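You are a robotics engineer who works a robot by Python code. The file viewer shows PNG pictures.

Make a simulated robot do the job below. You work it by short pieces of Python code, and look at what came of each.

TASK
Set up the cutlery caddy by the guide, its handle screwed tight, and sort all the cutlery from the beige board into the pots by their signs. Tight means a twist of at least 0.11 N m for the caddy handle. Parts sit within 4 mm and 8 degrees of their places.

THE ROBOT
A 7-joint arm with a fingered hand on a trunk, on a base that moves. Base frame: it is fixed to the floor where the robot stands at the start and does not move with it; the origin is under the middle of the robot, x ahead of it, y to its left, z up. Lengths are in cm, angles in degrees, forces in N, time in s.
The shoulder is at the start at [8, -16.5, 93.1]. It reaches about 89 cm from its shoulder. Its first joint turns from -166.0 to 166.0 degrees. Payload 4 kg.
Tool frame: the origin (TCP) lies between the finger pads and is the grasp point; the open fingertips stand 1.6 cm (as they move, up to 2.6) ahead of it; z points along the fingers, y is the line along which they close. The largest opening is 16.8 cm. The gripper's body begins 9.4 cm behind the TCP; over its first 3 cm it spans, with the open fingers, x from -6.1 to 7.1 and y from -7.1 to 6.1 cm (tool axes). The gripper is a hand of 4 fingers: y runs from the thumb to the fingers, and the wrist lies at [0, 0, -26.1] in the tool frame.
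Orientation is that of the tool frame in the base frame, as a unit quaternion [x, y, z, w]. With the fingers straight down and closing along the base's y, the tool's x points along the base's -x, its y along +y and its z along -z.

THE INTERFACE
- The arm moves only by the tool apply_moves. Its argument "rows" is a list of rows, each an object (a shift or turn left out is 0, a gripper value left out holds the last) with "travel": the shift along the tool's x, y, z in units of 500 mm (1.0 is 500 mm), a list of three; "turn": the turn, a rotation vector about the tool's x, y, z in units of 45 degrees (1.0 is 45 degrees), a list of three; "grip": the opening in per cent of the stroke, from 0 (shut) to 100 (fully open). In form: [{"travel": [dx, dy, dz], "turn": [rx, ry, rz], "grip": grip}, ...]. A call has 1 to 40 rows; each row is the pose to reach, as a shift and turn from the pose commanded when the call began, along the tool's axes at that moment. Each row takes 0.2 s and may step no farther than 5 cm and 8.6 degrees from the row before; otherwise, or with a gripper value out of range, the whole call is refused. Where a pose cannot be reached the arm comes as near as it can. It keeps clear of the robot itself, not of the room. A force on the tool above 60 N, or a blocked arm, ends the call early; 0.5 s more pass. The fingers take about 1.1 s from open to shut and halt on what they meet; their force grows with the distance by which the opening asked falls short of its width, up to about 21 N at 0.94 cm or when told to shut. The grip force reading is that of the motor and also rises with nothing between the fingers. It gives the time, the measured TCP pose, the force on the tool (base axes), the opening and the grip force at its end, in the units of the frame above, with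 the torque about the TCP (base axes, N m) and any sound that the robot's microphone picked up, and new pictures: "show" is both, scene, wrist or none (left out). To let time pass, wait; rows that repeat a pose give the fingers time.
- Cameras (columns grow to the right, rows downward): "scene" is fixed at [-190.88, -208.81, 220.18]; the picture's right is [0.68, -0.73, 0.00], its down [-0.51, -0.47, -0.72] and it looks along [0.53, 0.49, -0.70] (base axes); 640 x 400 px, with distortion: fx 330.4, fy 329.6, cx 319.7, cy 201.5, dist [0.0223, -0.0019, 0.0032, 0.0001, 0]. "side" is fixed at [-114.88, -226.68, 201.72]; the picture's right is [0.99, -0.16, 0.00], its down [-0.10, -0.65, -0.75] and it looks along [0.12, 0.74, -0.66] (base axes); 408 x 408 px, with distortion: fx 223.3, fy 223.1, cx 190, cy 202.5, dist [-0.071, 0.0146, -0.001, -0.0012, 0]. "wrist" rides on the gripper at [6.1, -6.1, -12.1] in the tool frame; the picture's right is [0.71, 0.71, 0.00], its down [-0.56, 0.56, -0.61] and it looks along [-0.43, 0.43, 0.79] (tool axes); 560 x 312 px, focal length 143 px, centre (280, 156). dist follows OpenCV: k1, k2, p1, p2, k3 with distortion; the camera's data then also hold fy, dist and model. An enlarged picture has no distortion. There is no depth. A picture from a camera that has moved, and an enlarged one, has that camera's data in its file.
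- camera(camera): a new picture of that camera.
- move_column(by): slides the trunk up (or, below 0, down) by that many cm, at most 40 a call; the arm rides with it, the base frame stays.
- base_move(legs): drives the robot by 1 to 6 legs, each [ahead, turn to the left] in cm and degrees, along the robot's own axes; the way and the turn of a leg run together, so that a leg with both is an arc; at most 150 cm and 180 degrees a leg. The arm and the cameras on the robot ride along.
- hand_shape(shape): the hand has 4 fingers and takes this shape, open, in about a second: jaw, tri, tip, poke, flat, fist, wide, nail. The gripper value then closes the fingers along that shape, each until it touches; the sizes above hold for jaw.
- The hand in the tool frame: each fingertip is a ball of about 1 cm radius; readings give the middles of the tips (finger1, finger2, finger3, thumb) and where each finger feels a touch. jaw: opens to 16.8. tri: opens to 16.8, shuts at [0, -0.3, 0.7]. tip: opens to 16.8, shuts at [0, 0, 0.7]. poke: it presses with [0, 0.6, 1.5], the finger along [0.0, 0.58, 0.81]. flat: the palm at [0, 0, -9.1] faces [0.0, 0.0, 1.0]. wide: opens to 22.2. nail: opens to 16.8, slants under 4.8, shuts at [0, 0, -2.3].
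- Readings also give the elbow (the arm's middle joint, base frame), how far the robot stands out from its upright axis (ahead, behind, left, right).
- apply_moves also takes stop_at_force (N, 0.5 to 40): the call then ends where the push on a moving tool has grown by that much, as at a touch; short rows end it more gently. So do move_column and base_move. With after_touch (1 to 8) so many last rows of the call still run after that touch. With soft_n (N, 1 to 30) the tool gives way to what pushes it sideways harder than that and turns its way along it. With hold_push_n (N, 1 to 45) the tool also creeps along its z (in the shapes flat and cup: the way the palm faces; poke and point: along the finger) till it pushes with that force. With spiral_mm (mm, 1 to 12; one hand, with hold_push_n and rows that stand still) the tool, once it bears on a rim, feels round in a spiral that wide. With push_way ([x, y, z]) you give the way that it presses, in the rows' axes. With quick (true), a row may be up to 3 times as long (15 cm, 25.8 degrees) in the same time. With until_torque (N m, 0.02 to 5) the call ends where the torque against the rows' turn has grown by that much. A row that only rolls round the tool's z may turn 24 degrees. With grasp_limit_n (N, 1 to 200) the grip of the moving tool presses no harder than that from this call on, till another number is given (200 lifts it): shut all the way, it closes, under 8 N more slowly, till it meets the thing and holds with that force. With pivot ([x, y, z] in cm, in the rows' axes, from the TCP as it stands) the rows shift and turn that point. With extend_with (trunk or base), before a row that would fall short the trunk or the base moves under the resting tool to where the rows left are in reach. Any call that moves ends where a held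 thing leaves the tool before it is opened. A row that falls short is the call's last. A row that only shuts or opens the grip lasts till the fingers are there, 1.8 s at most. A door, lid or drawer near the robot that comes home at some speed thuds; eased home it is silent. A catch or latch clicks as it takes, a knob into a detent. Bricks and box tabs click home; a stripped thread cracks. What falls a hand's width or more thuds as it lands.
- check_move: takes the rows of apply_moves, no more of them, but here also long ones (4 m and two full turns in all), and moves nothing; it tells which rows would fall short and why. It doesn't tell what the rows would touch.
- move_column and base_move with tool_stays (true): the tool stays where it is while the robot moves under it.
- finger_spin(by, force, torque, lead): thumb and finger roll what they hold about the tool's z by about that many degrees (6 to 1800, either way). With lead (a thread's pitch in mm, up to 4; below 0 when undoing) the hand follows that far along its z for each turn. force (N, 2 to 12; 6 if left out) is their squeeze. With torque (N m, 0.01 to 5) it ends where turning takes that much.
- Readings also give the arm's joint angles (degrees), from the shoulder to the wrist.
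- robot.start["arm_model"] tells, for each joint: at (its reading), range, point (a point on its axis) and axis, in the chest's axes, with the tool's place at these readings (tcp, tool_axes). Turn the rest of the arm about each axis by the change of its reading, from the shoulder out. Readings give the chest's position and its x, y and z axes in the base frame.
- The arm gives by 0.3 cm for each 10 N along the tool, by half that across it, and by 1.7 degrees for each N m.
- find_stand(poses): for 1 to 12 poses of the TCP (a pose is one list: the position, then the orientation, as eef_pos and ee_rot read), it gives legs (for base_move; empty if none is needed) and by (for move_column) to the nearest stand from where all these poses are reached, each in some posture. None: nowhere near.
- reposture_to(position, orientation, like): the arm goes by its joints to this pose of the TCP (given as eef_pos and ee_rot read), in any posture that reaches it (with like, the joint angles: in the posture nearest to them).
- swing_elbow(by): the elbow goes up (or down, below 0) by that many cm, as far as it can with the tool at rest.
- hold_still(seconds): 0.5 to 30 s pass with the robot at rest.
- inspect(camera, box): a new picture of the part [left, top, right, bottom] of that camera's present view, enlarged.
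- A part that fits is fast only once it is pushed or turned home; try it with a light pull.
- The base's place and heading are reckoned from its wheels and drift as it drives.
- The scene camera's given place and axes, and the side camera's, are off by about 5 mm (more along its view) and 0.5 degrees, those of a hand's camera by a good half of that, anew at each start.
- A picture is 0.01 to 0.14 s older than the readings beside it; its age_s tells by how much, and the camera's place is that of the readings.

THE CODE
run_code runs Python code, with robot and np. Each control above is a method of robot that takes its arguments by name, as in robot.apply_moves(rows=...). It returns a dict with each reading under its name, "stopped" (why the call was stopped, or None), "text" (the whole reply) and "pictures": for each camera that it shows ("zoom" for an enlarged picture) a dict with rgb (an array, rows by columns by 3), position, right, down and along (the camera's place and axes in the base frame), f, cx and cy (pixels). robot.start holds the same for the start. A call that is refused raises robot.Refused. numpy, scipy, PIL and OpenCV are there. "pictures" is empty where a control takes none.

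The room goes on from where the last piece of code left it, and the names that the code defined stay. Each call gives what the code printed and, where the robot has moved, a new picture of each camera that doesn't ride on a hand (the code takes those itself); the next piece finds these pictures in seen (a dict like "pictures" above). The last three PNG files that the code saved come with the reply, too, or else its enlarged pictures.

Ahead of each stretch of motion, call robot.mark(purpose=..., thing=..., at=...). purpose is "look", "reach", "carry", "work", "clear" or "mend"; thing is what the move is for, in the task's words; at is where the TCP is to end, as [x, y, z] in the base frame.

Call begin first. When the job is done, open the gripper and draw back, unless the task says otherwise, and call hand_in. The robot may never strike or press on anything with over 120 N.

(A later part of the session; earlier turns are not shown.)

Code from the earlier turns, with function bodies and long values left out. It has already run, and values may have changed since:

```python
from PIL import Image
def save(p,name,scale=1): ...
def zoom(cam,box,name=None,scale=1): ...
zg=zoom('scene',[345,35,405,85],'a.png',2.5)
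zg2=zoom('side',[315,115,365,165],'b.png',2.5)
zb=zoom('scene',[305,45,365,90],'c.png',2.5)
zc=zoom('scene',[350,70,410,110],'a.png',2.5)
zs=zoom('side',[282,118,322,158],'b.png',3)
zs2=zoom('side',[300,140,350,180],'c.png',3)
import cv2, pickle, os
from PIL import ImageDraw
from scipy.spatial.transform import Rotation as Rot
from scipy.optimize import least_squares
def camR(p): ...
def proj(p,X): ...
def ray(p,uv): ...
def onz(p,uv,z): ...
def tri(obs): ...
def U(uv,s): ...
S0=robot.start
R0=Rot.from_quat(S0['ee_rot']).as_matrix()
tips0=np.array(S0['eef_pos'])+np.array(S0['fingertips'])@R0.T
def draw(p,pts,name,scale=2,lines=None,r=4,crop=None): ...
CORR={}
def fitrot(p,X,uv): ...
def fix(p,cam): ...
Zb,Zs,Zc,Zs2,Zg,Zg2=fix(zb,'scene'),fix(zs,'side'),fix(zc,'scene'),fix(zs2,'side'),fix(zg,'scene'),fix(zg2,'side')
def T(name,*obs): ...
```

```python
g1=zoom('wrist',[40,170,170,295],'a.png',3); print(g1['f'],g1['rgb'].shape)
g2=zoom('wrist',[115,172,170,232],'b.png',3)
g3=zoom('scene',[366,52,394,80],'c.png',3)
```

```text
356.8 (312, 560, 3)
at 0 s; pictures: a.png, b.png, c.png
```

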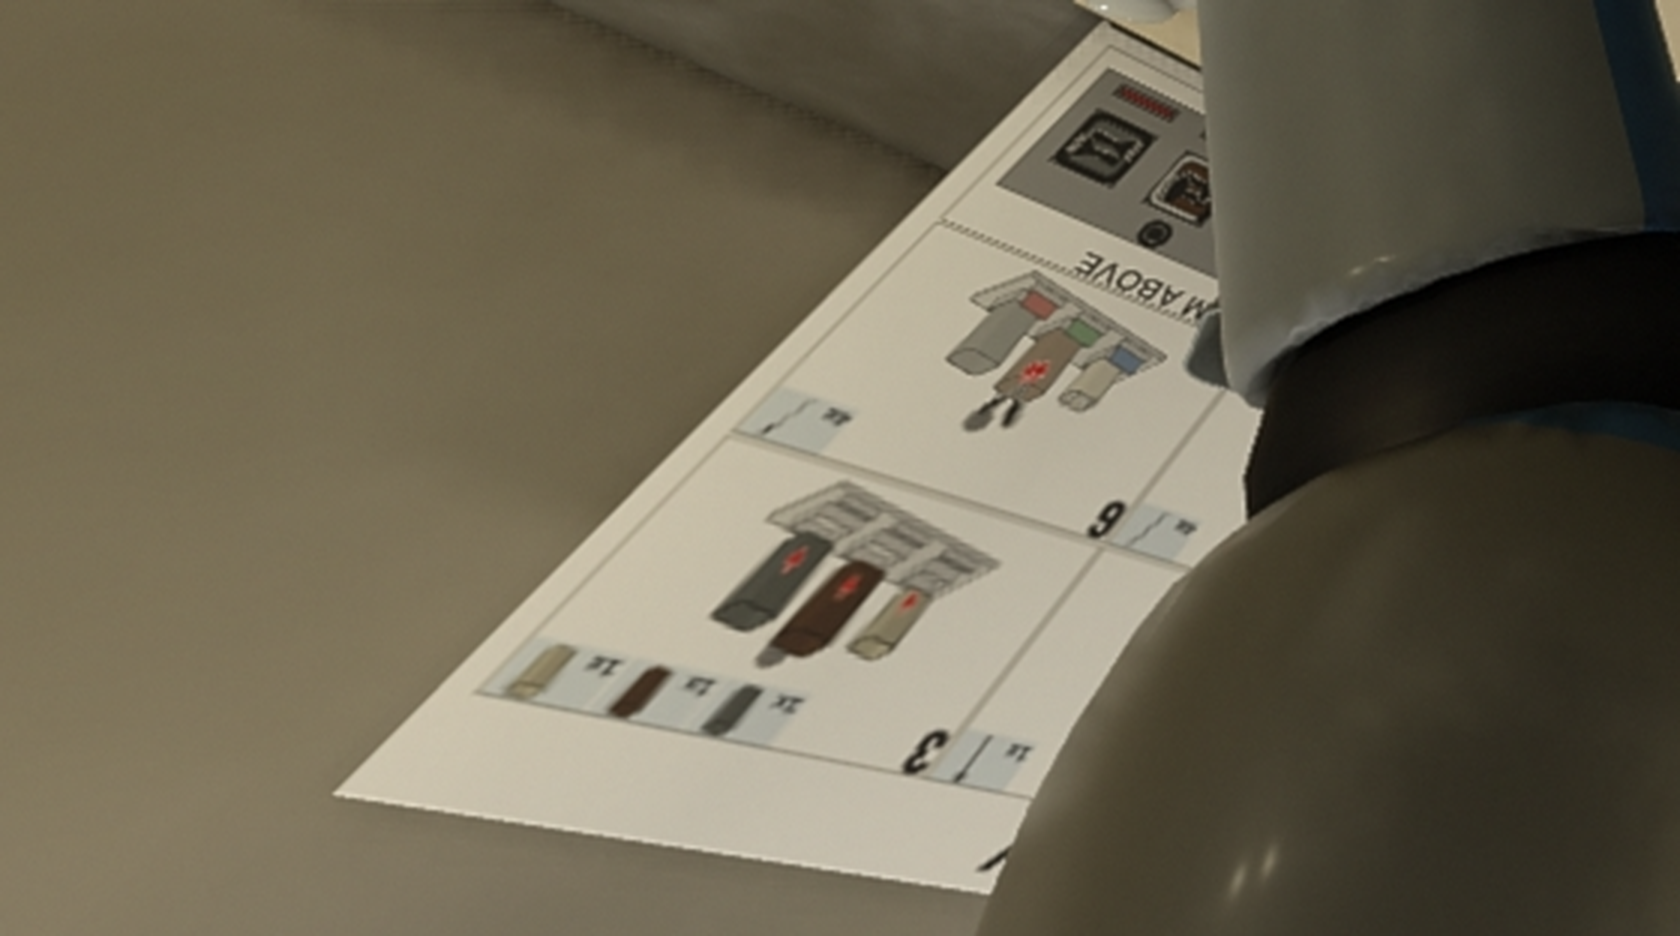

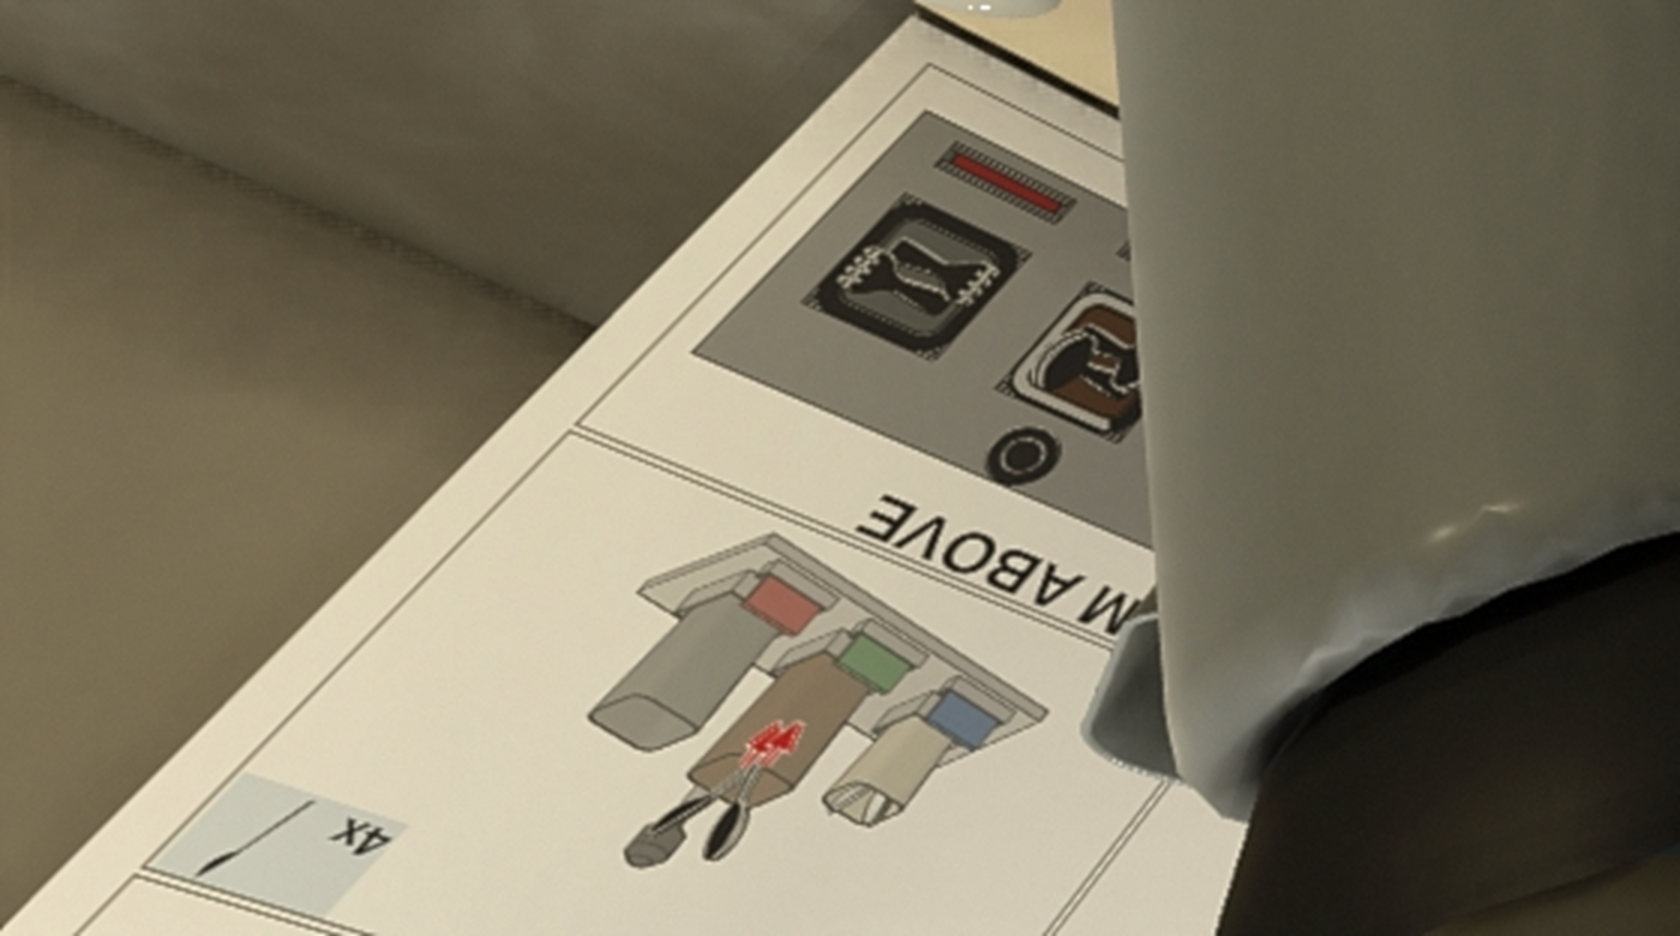

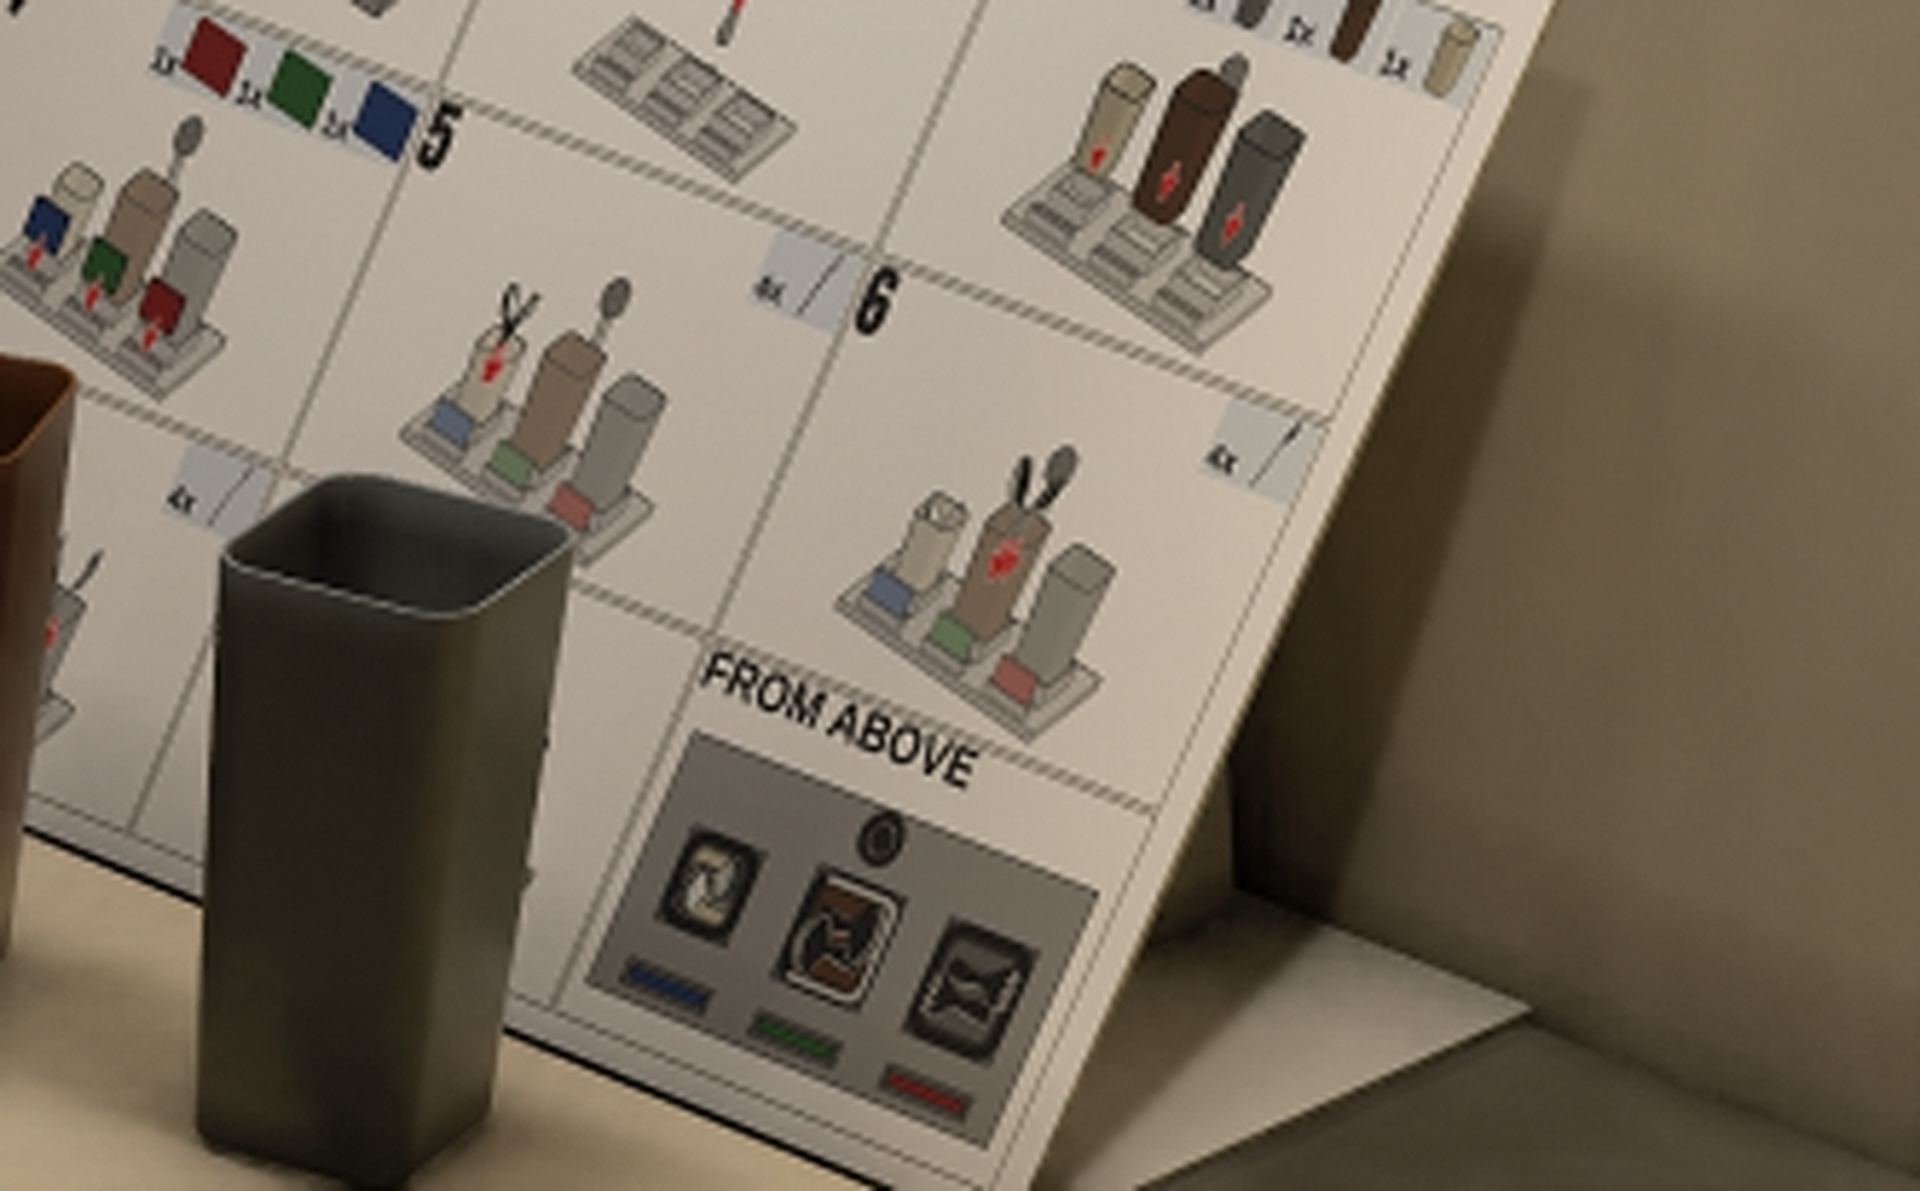

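```python
zf=zoom('scene',[255,70,400,185],'a.png',2.5); Zf=fix(zf,'scene')
zf2=zoom('side',[215,90,345,215],'b.png',3); Zf2=fix(zf2,'side')
zf3=zoom('wrist',[150,0,400,200],'c.png',2.5)
```

```text
at 0 s; pictures: a.png, b.png, c.png
```

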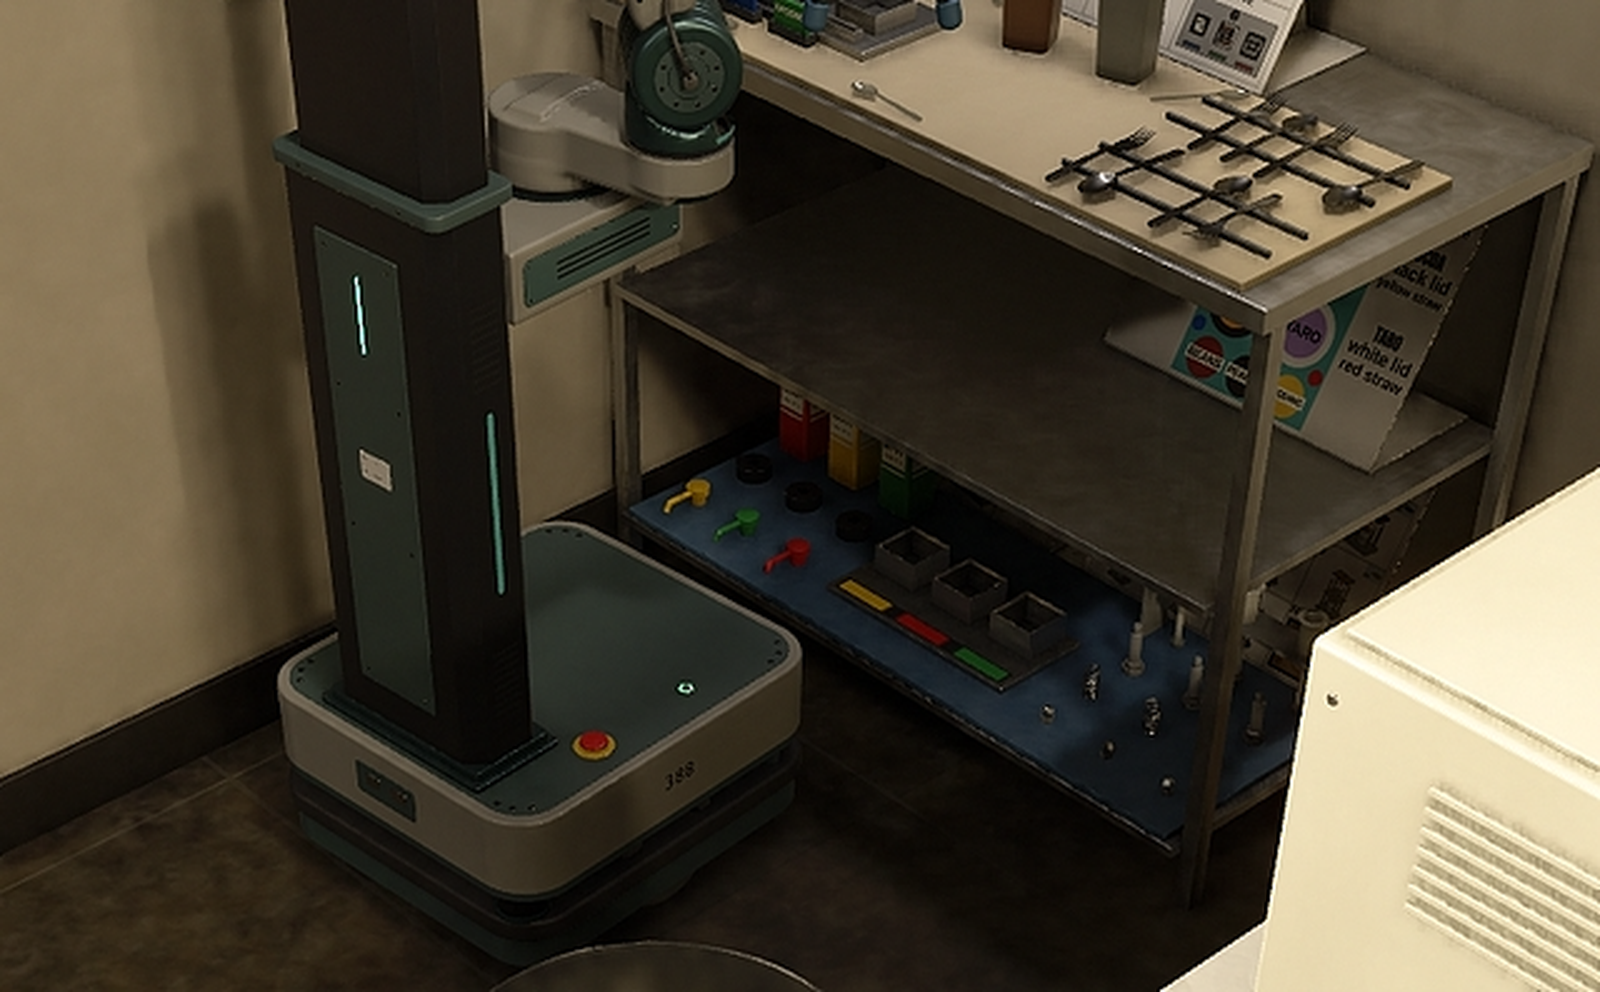

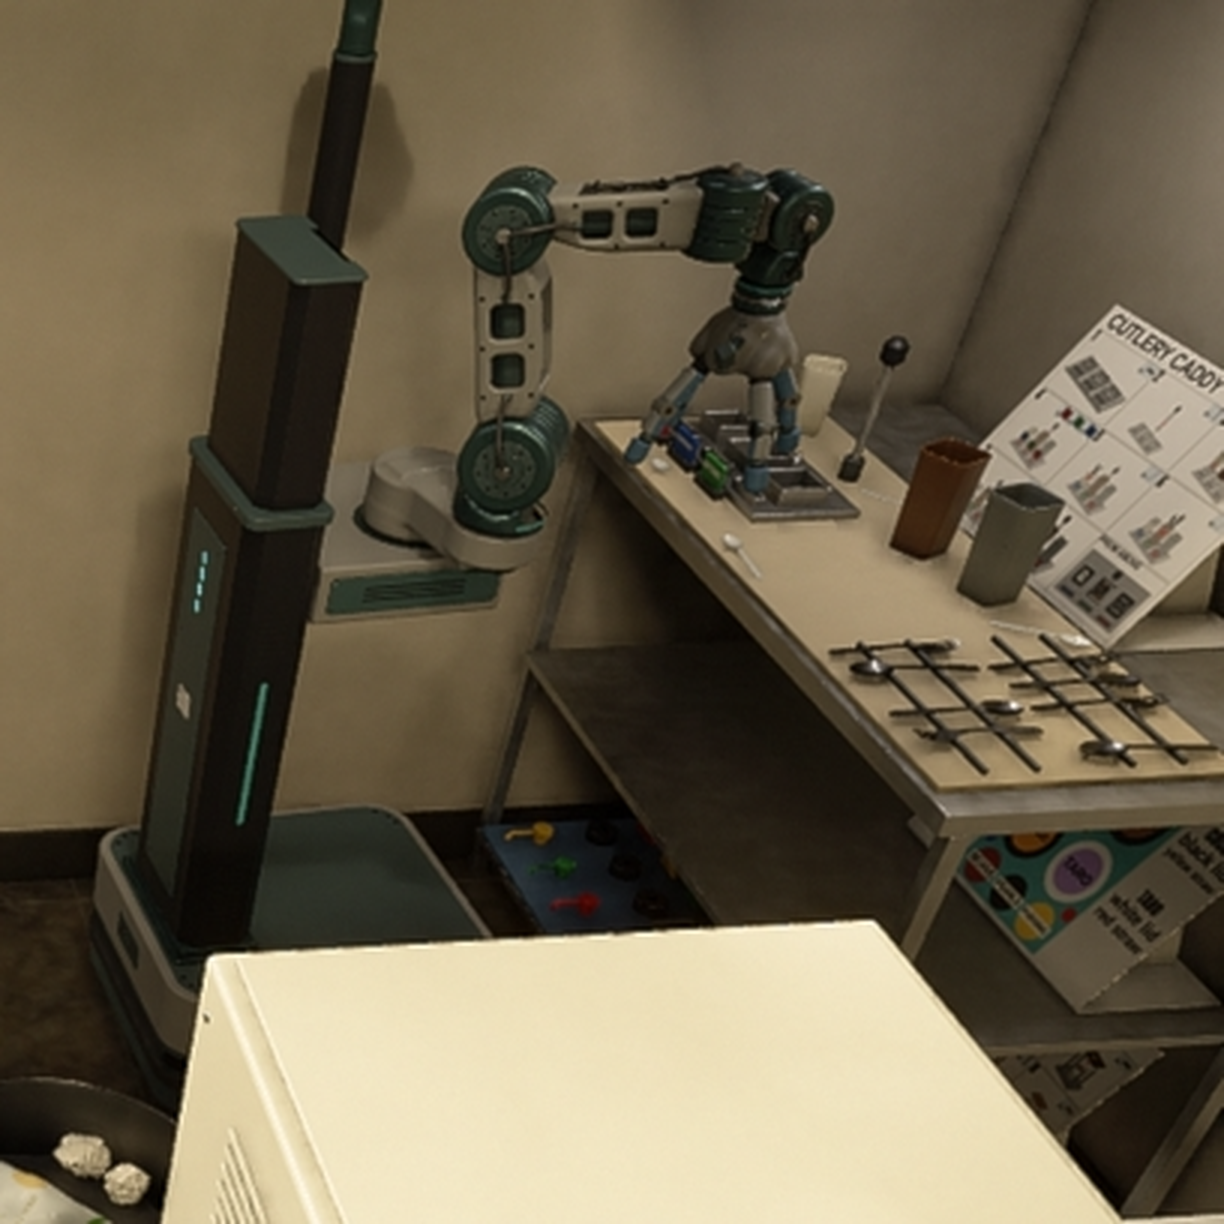

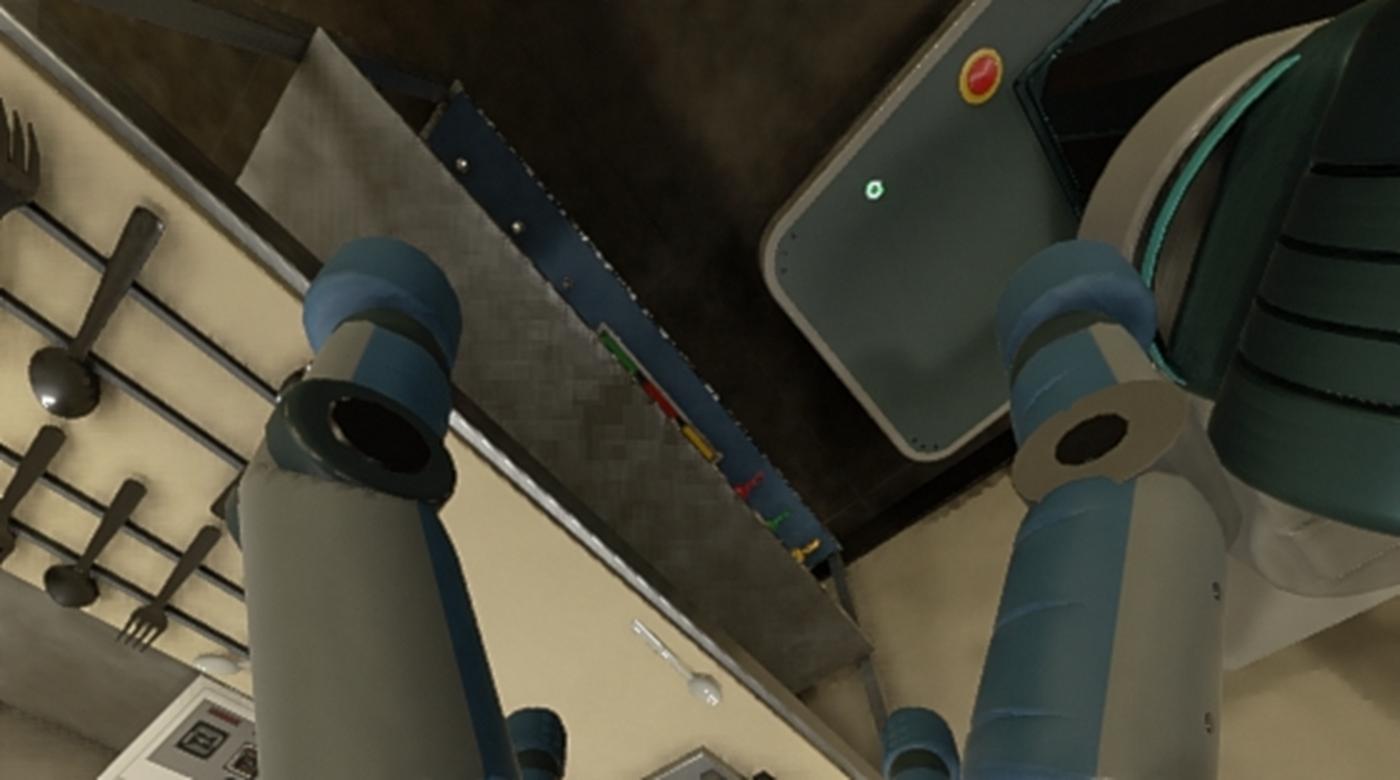

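```python
T('table near right',(Zc,(843,892),2.5),(Zs2,(443,935),3))
T('mid shelf left front',(Zf,(616,288),2.5),(Zf2,(529,655),3))
T('low shelf left front',(Zf,(628,510),2.5),(Zf2,(479,827),3))
T('base front left corner',(Zf,(570,524),2.5),(Zf2,(398,812),3))
T('base fr corner',(Zf,(795,645),2.5),(zf3,(765,255),2.5))
T('base fl corner',(Zf,(570,524),2.5),(zf3,(925,460),2.5))
T('low shelf right front',(Zf,(1172,838),2.5),(zf3,(458,85),2.5))
T('low shelf left front',(Zf,(628,510),2.5),(zf3,(838,550),2.5))
T('trunk bracket front right bottom',(Zf,(680,243),2.5),(Zf2,(496,606),3))
T('table left front',(Zb,(96,537),2.5),(Zf2,(578,421),3))
print('wall foot',onz(Zf,U((200,750),2.5),0),onz(Zf,U((600,515),2.5),0))
AM=S0['arm_model']; q0=np.array(AM['at']); PT=np.array(AM['point']); AX=np.array(AM['axis']); AX=AX/np.linalg.norm(AX,axis=1)[:,None]
LIM=np.array(AM['range']); TCP0=np.array(AM['tcp']); TA0=np.array(AM['tool_axes']).T
def fk(q,full=False):
    R=np.eye(3);t=np.zeros(3);pts=[];axs=[]
    for i in range(7):
        p=R@PT[i]+t;a=R@AX[i];pts.append(p);axs.append(a)
        Ri=Rot.from_rotvec(a*np.radians(q[i]-q0[i])).as_matrix()
        R=Ri@R;t=Ri@(t-p)+p
    P=R@TCP0+t;Q=R@TA0
    return (P,Q,np.array(pts),np.array(axs)) if full else (P,Q)
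def ik(P,Q,qs,n=80,wpull=0.0):
    q=np.array(qs,float)
    for k in range(n):
        p,R,pts,axs=fk(q,True)
        e=np.r_[P-p,20*Rot.from_matrix(Q@R.T).as_rotvec()]
        if np.linalg.norm(e)<0.02: break
        J=np.vstack([np.cross(axs,p-pts).T,20*axs.T])
        free=np.ones(7,bool)
        for it in range(3):
            Jf=J*free; dq=np.degrees(Jf.T@np.linalg.solve(Jf@Jf.T+1.0*np.eye(6),e))
            bad=((q<=LIM[:,0]+1e-6)&(dq<0))|((q>=LIM[:,1]-1e-6)&(dq>0))
            if not bad.any(): break
            free&=~bad
        m=np.abs(dq).max()
        if m>15: dq*=15/m
        q=np.clip(q+dq,LIM[:,0],LIM[:,1])
    return q,np.linalg.norm(e)
def Rdown(az):
    # fingers down; az = heading of the tool's y axis minus 90 deg (0: y along base +y)
    return Rot.from_euler('z',az,degrees=True).as_matrix()@np.diag([-1.,1,-1])
def quat(R): return Rot.from_matrix(R).as_quat().tolist()
poses=[[74.3,9.2,99]+quat(Rdown(0)),[74.3,9.2,104]+quat(Rdown(0)),[77.3,25.8,88.5]+quat(Rdown(0)),[77.3,25.8,98]+quat(Rdown(0)),[71.5,-26,93]+quat(Rdown(0)),[72,-35,81]+quat(Rdown(0)),[66,-62,82]+quat(Rdown(0)),[49,-57,82]+quat(Rdown(0))]
print(robot.find_stand(poses=poses)['text'])
print(robot.find_stand(poses=poses[:5])['text'])
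```

```text
table near right [ 39.56 -68.13  79.26] [0.1 0.1]
mid shelf left front [49.9  36.16 40.76] [0.28 0.28]
low shelf left front [46.58 31.89 10.69] [0.33 0.33]
base front left corner [24.3 19.9 24. ] [0.18 0.18]
base fr corner [ 22.95 -20.41  25.14] [0.5 0.5]
base fl corner [24.23 20.62 24.29] [0.62 0.62]
low shelf right front [ 40.48 -64.58   9.33] [0.09 0.09]
low shelf left front [50.16 35.38  7.92] [0.15 0.15]
trunk bracket front right bottom [ 14.35 -10.02  76.44] [0.15 0.15]
table left front [48.11 37.01 79.51] [0.2 0.2]
wall foot [-19.52  45.13   0.  ] [55.47 46.7   0.  ]
legs: None
by: None
legs: [[15.0, 0.0], [0.0, 90.0]]
by: 0.0
at 0 s; pictures: scene, side
```

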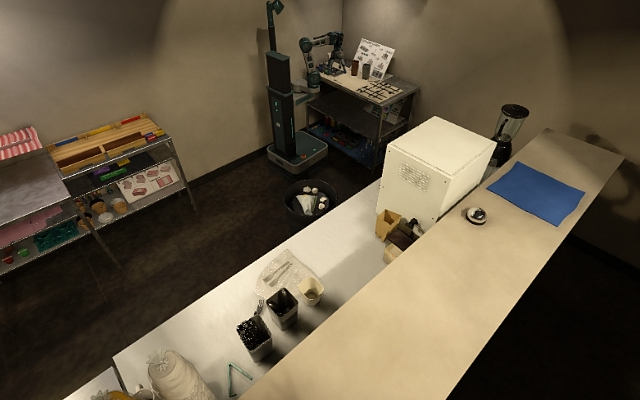

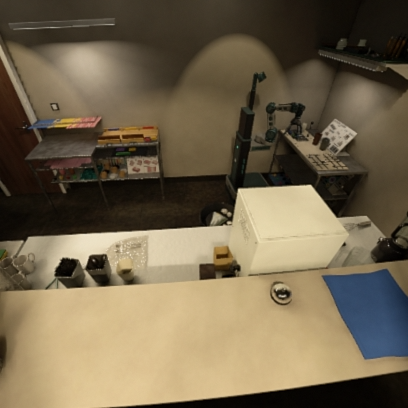

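```python
cut={}
def C(name,hc,hs,tc,ts):
    a=T(name+' handle end',(Zc,hc,2.5),(Zs2,hs,3)); b=T(name+' tip',(Zc,tc,2.5),(Zs2,ts,3)); cut[name]=(a,b)
    print('   len',np.linalg.norm(a-b),'dir',np.degrees(np.arctan2(*(b-a)[[1,0]])))
C('f1',(214,515),(146,521),(513,373),(474,498))
C('s1',(608,433),(523,563),(304,543),(196,563))
C('s2',(508,645),(299,678),(803,516),(636,663))
C('f2',(888,565),(684,718),(612,678),(366,726))
C('f3',(621,424),(547,561),(895,280),(872,530))
C('s3',(714,459),(601,606),(995,337),(930,594))
C('f4',(811,506),(656,663),(1092,362),(998,635))
C('s4',(1297,468),(1124,763),(1005,575),(776,764))
T('tsp4 tip',(Zc,(798,270),2.5),(Zs2,(803,498),3))
T('tsp1 tip',(Zb,(766,768),2.5),(Zs,(368,762),3))
T('tsp3 end',(Zb,(968,535),2.5),(Zs,(812,615),3))
print('tsp2 bowl',onz(Zs,U((172,535),3),81.4),onz(Zs,U((135,500),3),81.4))
print('tsp3 bowl',onz(Zb,U((1145,555),2.5),81.2))
```

```text
f1 handle end [ 43.96 -36.28  81.41] [0.07 0.07]
f1 tip [ 59.13 -38.62  82.46] [0.1 0.1]
   len 15.384970760642997 dir -8.792234128461804
s1 handle end [ 58.85 -43.39  81.67] [0.11 0.11]
s1 tip [ 43.94 -40.5   81.6 ] [0.15 0.15]
   len 15.18334560017228 dir 169.04895412823373
s2 handle end [ 42.87 -50.7   81.45] [0.12 0.12]
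s2 tip [ 58.03 -52.9   81.83] [0.03 0.03]
   len 15.322719533902543 dir -8.253878413213673
f2 handle end [ 57.85 -56.92  81.33] [0. 0.]
f2 tip [ 43.62 -54.83  81.3 ] [0.11 0.11]
   len 14.383081987959233 dir 171.6301858338104
f3 handle end [ 60.84 -42.6   81.11] [0.09 0.09]
f3 tip [ 75.87 -44.48  82.32] [0.11 0.11]
   len 15.197674946752544 dir -7.106236769351408
s3 handle end [ 60.37 -47.23  81.37] [0.08 0.08]
s3 tip [ 75.4  -49.54  81.79] [0.08 0.08]
   len 15.209309446078205 dir -8.744936313069882
f4 handle end [ 60.04 -51.94  81.13] [0.09 0.09]
f4 tip [ 75.48 -53.87  82.11] [0.08 0.08]
   len 15.589953696196098 dir -7.131552297570141
s4 handle end [ 74.5  -63.83  81.43] [0.05 0.05]
s4 tip [ 59.77 -60.79  81.3 ] [0.2 0.2]
   len 15.04073870726331 dir 168.3405574973429
tsp4 tip [ 75.7  -40.15  81.58] [0.02 0.02]
tsp1 tip [46.66 -6.09 81.71] [0.2 0.2]
tsp3 end [73.77  5.04 80.76] [0.14 0.14]
tsp2 bowl [49.58 15.93 81.4 ] [49.75 19.6  81.4 ]
tsp3 bowl [77.03 -2.9  81.2 ]
at 0 s; pictures: none, as the robot has not moved
```

```python
from scipy.spatial.transform import Slerp
def Rz(a): return Rot.from_euler('z',a,degrees=True).as_matrix()
def Rax(ax,a): ax=np.array(ax,float); return Rot.from_rotvec(ax/np.linalg.norm(ax)*np.radians(a)).as_matrix()
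def Rside(az,pitch,roll):
    # fingers point to azimuth az, 'pitch' deg below horizontal; roll 0: tool +x is the lower side
    R=Rz(az)@Rax([0,1,0],-(90-pitch))@np.diag([-1.,1,-1]); return R@Rz(roll)
def test(stand,h,P,R,n=12):
    c=np.array([stand[0],stand[1],101+h]);B=Rz(stand[2]);best=None;rng=np.random.default_rng(0)
    for k in range(n):
        qs=q0 if k==0 else np.array([rng.uniform(-90,120),rng.uniform(-100,100),10,90,0,60,rng.uniform(-150,150)])
        q,e=ik(B.T@(np.array(P)-c),B.T@R,qs)
        if e<0.1: return q
    return None
st=(14.5,-10.2,-5)
tests={'handle':([74.3,9.2,104],Rdown(0)),'cream':([77.3,25.8,94],Rdown(0)),'s4':([66.5,-62.2,82],Rdown(-45)),'tsp1':([46.5,-11,81],Rdown(-80)),
'dropG':([61.2,2.9,99],Rside(45,20,45)),'dropB':([61.8,12.4,99],Rside(25,20,45)),'dropC':([62.2,22,96],Rside(15,20,0)),'sign':([55.5,3,86],Rside(-5,55,0))}
for h in (0,7):
    for k,(P,R) in tests.items(): print(h,k,test(st,h,P,R))
LOG=[]
state={'r':S0}
def pose(r=None):
    r=r or state['r']; return np.array(r['eef_pos'],float),Rot.from_quat(r['ee_rot']).as_matrix()
def note(r,pr=True):
    state['r']=r; LOG.append({k:v for k,v in r.items() if k!='pictures'})
    if pr:
        P,R=pose(r)
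        print('t',r['time_s'],'P',P,'z',R[:,2],'y',R[:,1],'F',r.get('force'),'T',r.get('ft_torque'),'w',r.get('width'),'gf',r.get('grip_force'),'stop',r['stopped'])
        print('   q',r.get('joint angles'),{k:v for k,v in r.items() if k not in S0 })
    return r
def plan(wps,v=4.5,w=7.5,blend=3.0,start=None,ease=2.0):
    # wps: list of (P,R); returns list of (P,R,fraction-of-waypoints), one per row
    P0,R0=start or pose(); Ps=[P0]+[np.array(p,float) for p,_ in wps]; Rs=[R0]+[r for _,r in wps]
    D=[];Q=[];Uu=[]
    for i in range(len(wps)):
        dr=Rot.from_matrix(Rs[i].T@Rs[i+1]).as_rotvec()
        L=max(np.linalg.norm(Ps[i+1]-Ps[i]),np.degrees(np.linalg.norm(dr))*v/w,1e-3); n=max(int(L/0.1),2)
        for t in np.arange(n)/n:
            D.append(Ps[i]+t*(Ps[i+1]-Ps[i])); Q.append(Rot.from_matrix(Rs[i]@Rot.from_rotvec(dr*t).as_matrix()).as_quat()); Uu.append(i+t)
    D.append(Ps[-1]);Q.append(Rot.from_matrix(Rs[-1]).as_quat());Uu.append(len(wps))
    D=np.array(D);Q=np.array(Q);Uu=np.array(Uu)
    for i in range(1,len(Q)):
        if Q[i]@Q[i-1]<0: Q[i]=-Q[i]
    k=int(blend/0.1); N=len(D)
    if k>0 and len(wps)>1:
        X=np.c_[D,Q]; Y=X.copy()
        for i in range(N):
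            m=min(k,i,N-1-i); Y[i]=X[i-m:i+m+1].mean(0)
        D=Y[:,:3];Q=Y[:,3:]/np.linalg.norm(Y[:,3:],axis=1)[:,None]
    RR=Rot.from_quat(Q)
    ds=np.maximum(np.linalg.norm(np.diff(D,axis=0),axis=1)/v,np.degrees((RR[:-1].inv()*RR[1:]).magnitude())/w)+1e-9
    s=np.r_[0,np.cumsum(ds)]; S=s[-1]
    n=1
    while True:
        sp=np.array([min(1,(i+1)/(ease+1),(n-i)/(ease+1)) for i in range(n)])
        if sp.sum()>=S-1e-6: break
        n+=1
    ss=np.minimum(np.cumsum(sp)*S/sp.sum(),S); sl=Slerp(s,RR)
    return [(np.array([np.interp(x,s,D[:,j]) for j in range(3)]),sl(x).as_matrix(),float(np.interp(x,s,Uu))) for x in ss]
def torows(seq,grips=None,ref=None):
    P0,R0=ref or pose(); rows=[]
    for i,(P,R,*u) in enumerate(seq):
        row={'travel':(R0.T@(P-P0)/50).tolist(),'turn':(np.degrees(Rot.from_matrix(R0.T@R).as_rotvec())/45).tolist()}
        if grips is not None and grips[i] is not None: row['grip']=float(np.clip(grips[i],0,100))
        rows.append(row)
    return rows
def go(wps,grip=None,v=4.5,w=7.5,blend=3.0,check=False,ease=2.0,pr=True,**kw):
    # grip: None, a value (from the first row), or function of the waypoint fraction
    seq=plan(wps,v,w,blend,ease=ease)
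    g=None if grip is None else [grip(u) if callable(grip) else grip for _,_,u in seq]
    if check:
        st_=max(1,int(np.ceil(len(seq)/40))); sub=seq[::-1][::st_][::-1]
        print(len(seq),'rows;',robot.check_move(rows=torows(sub))['text']); return seq
    for i in range(0,len(seq),40):
        r=note(robot.apply_moves(rows=torows(seq[i:i+40],None if g is None else g[i:i+40]),**kw),pr)
        if r['stopped']: break
    return r
PICS={}
def shot(key,box=None,name=None,scale=2,cam='wrist'):
    p=robot.camera(camera=cam)['pictures'][cam] if box is None else robot.inspect(camera=cam,box=[int(round(b)) for b in box])['pictures']['zoom']
    p=dict(p); p['tcp']=pose(); p['cam']=cam; PICS[key]=p
    if name: save(p,name,scale)
    return p
```

```text
0 handle [ -0.91 -33.61  26.37  56.42  -0.14  97.21 -60.34]
0 cream [-27.85 -13.09  52.72  32.36   0.13  94.91 -54.2 ]
0 s4 [ 48.02  -6.35  57.04  48.46  -0.    74.49 -91.67]
0 tsp1 [ 55.09 -98.6   -3.13 145.03   0.    38.09  28.5 ]
0 dropG [ 67.07 -99.09  -5.45 146.08 -19.24 -28.29 -60.73]
0 dropB [  35.67 -130.47    6.76  139.29   59.18   -8.1     4.29]
0 dropC [  -1.82 -105.08   20.38  132.69   70.73    6.29  -26.42]
0 sign [  21.59 -115.82    1.25  143.56   41.57   30.44  -19.04]
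7 handle [ -1.97 -32.22  23.62  74.57   0.01  81.81 -60.82]
7 cream [-24.94 -16.88  51.14  49.18  -0.01  79.68 -53.17]
7 s4 [ 47.9   -6.19  62.96  51.65  -0.    65.39 -91.71]
7 tsp1 [  62.98 -105.35   16.05  141.66    0.     22.28   27.35]
7 dropG [  74.87 -102.92   15.08  143.46  -28.86  -43.31  -73.57]
7 dropB [  40.65 -133.52   24.29  138.3    61.48  -17.86   18.15]
7 dropC [   4.64 -110.24   36.76  127.86   69.58    1.22  -15.95]
7 sign [-104.2   102.2    12.57  146.48    1.17  -14.04  -88.09]
at 0 s; pictures: none, as the robot has not moved
```

```python
print('bin',onz(Zf,U((660,942),2.5),30),onz(Zf,U((660,942),2.5),45))
robot.mark(purpose='reach',thing='caddy handle',at=[39.3,-37.5,104.3])
r=note(robot.base_move(legs=[[0,-65],[18,60]])); print(r['text'])
p=shot('w1',name='a.png')
z=shot('sc1',[255,25,420,185],'b.png',2.5,cam='scene')
```

```text
bin [-31.88 -50.23  30.  ] [-44.42 -62.73  45.  ]
t 6.0 P [ 39.7  -37.24 104.32] z [ 0.  0. -1.] y [0.08 1.   0.  ] F [0.4, 0.6, 0.1] T [-0.03, 0.0, 0.02] w 16.78 gf 0.0 stop None
   q [83.2, -46.8, -21.0, 111.0, -37.3, 90.0, -89.1] {}
time_s: 6.0
eef_pos: [39.7, -37.24, 104.32]
ee_rot: [0.038, 0.999, 0.0, 0.0]
force: [0.4, 0.6, 0.1]
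ft_torque: [-0.03, 0.0, 0.02]
width: 16.78
grip_force: 0.0
shape: jaw
fingertips: [[9.28, 0.05, 0.73], [-0.08, 9.24, 0.73], [-9.28, -0.04, 0.66], [0.0, -9.32, 0.67]]
joint angles: [83.2, -46.8, -21.0, 111.0, -37.3, 90.0, -89.1]
elbow: [16.18, -22.6, 126.7]
trunk travel left (down, up): [-49.5, 9.5]
robot x, y, heading: [14.05, -9.91, -4.4]
stands out: [38.1, 25.5, 26.7, 35.9]
chest position: [14.08, -9.9, 101.14]
chest axes: [[0.9972, -0.0744, 0.0002], [0.0744, 0.9972, 0.0001], [-0.0002, -0.0001, 1.0]]
at 6 s; pictures: scene, side, a.png, b.png
```

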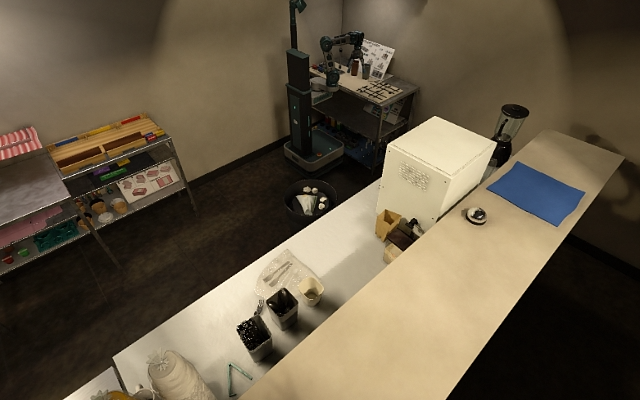

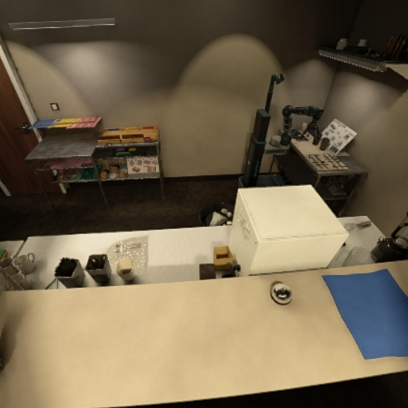

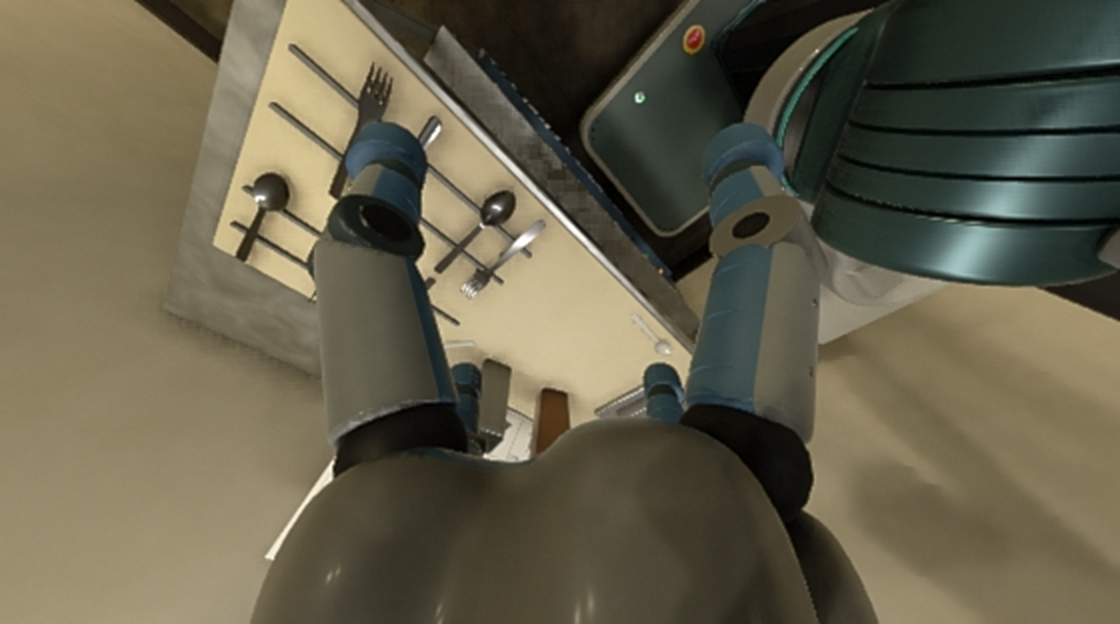

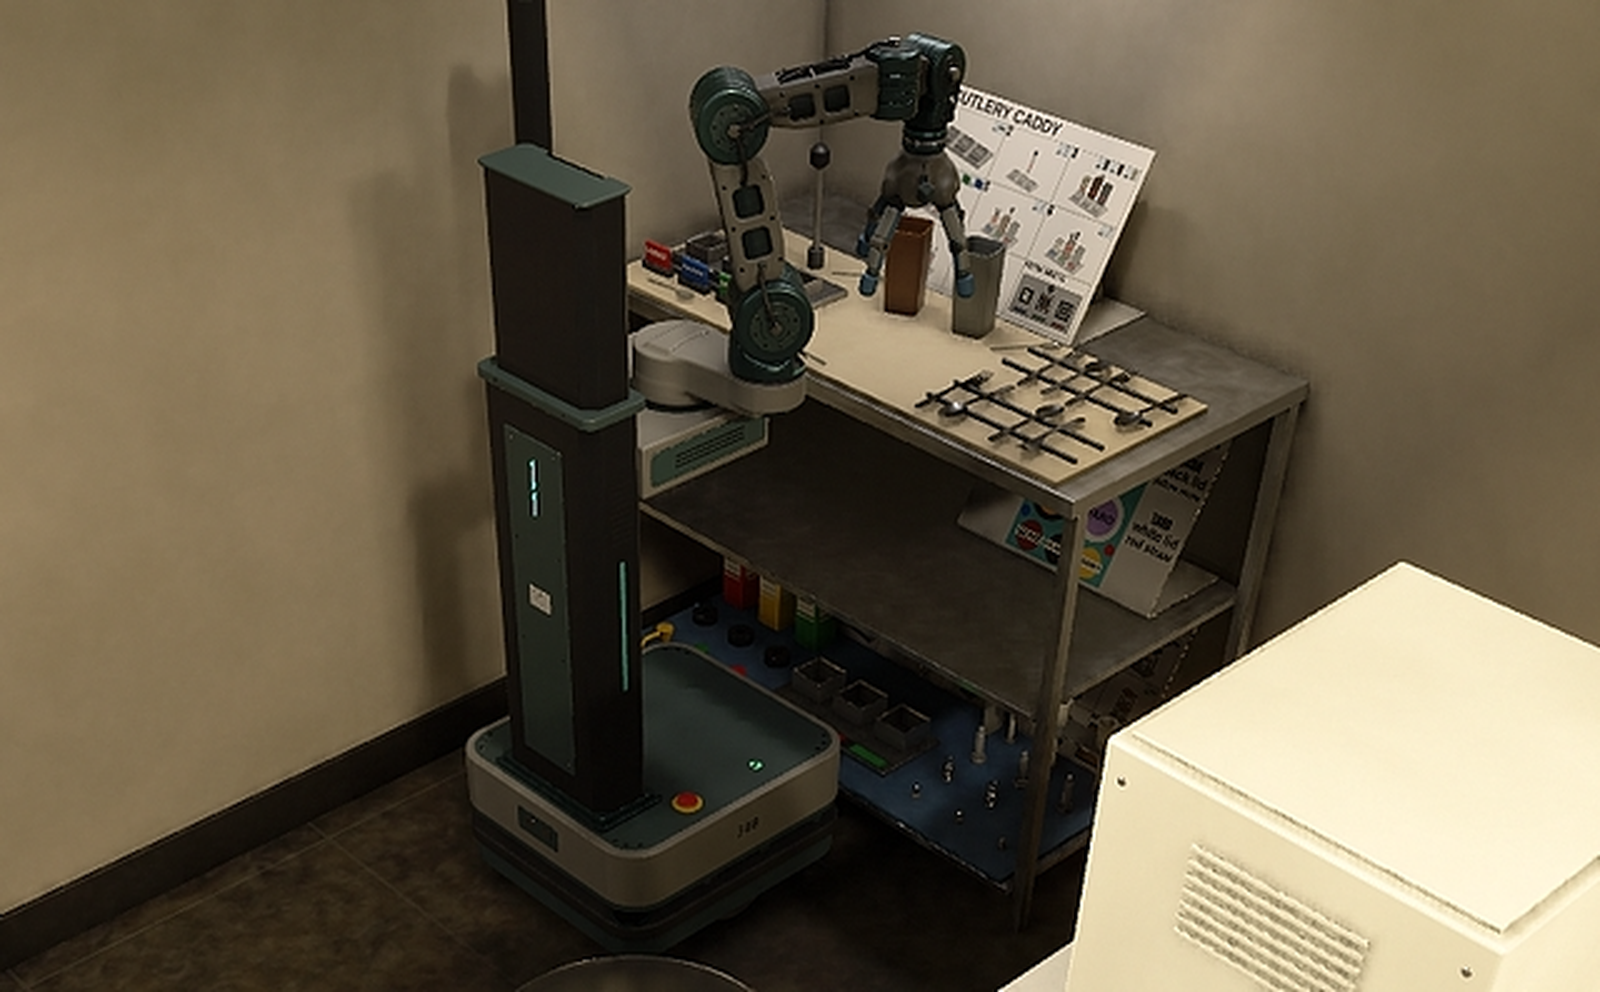

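```python
def mosaic(key,k=4,box=(0,0,560,312),name=None,scale=1):
    base=robot.camera(camera='wrist')['pictures']['wrist']; p=dict(base)
    x0,y0,x1,y1=[int(b) for b in box]; W,H=(x1-x0)*k,(y1-y0)*k
    f=base['f']*k; cx=(base['cx']-x0)*k; cy=(base['cy']-y0)*k
    out=np.zeros((H,W,3),np.uint8); tw,th=560//k,312//k
    for ty in range(y0,y1,th-2):
        for tx in range(x0,x1,tw-2):
            a=min(tx,560-tw);b=min(ty,312-th)
            z=robot.inspect(camera='wrist',box=[a,b,a+tw,b+th])['pictures']['zoom']
            s=f/z['f']; M=np.array([[s,0,cx-s*z['cx']+0.5*(s-1)],[0,s,cy-s*z['cy']+0.5*(s-1)]])
            im=cv2.warpAffine(np.asarray(z['rgb']).astype(np.uint8),M,(W,H),flags=cv2.INTER_CUBIC,borderMode=cv2.BORDER_REPLICATE)
            m=cv2.warpAffine(np.ones(z['rgb'].shape[:2],np.uint8),M,(W,H),flags=cv2.INTER_NEAREST)>0
            out[m]=im[m]
    p.update(rgb=out,f=f,cx=cx-0.5,cy=cy-0.5,tcp=pose(),cam='wrist',tips=np.array(state['r']['fingertips'])); PICS[key]=p
    if name: save(p,name,scale)
    return p
import time
t=time.time(); m=mosaic('m0',4,(0,0,560,230)); print(time.time()-t)
robot.mark(purpose='reach',thing='caddy handle',at=[74.3,9.2,98.5])
r=note(robot.hand_shape(shape='tip')); print(r['fingertips'])
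m=mosaic('m1',3,name='a.png')
z=shot('sc2',[325,30,385,100],'b.png',2.5,cam='scene')
z=shot('sd2',[280,105,330,155],'c.png',2.5,cam='side')
```

```text
15.505095481872559
t 6.9 P [ 39.71 -37.24 104.31] z [ 0.  0. -1.] y [0.08 1.   0.  ] F [0.6, -0.3, 0.8] T [0.01, 0.03, 0.02] w 16.78 gf 0.1 stop None
   q [83.2, -46.8, -21.0, 111.0, -37.3, 90.0, -89.1] {}
[[12.12, -0.05, -0.94], [-0.08, 9.24, 0.73], [-12.05, 0.02, -0.99], [0.0, -9.32, 0.67]]
at 7 s; pictures: scene, side, a.png, b.png, c.png
```

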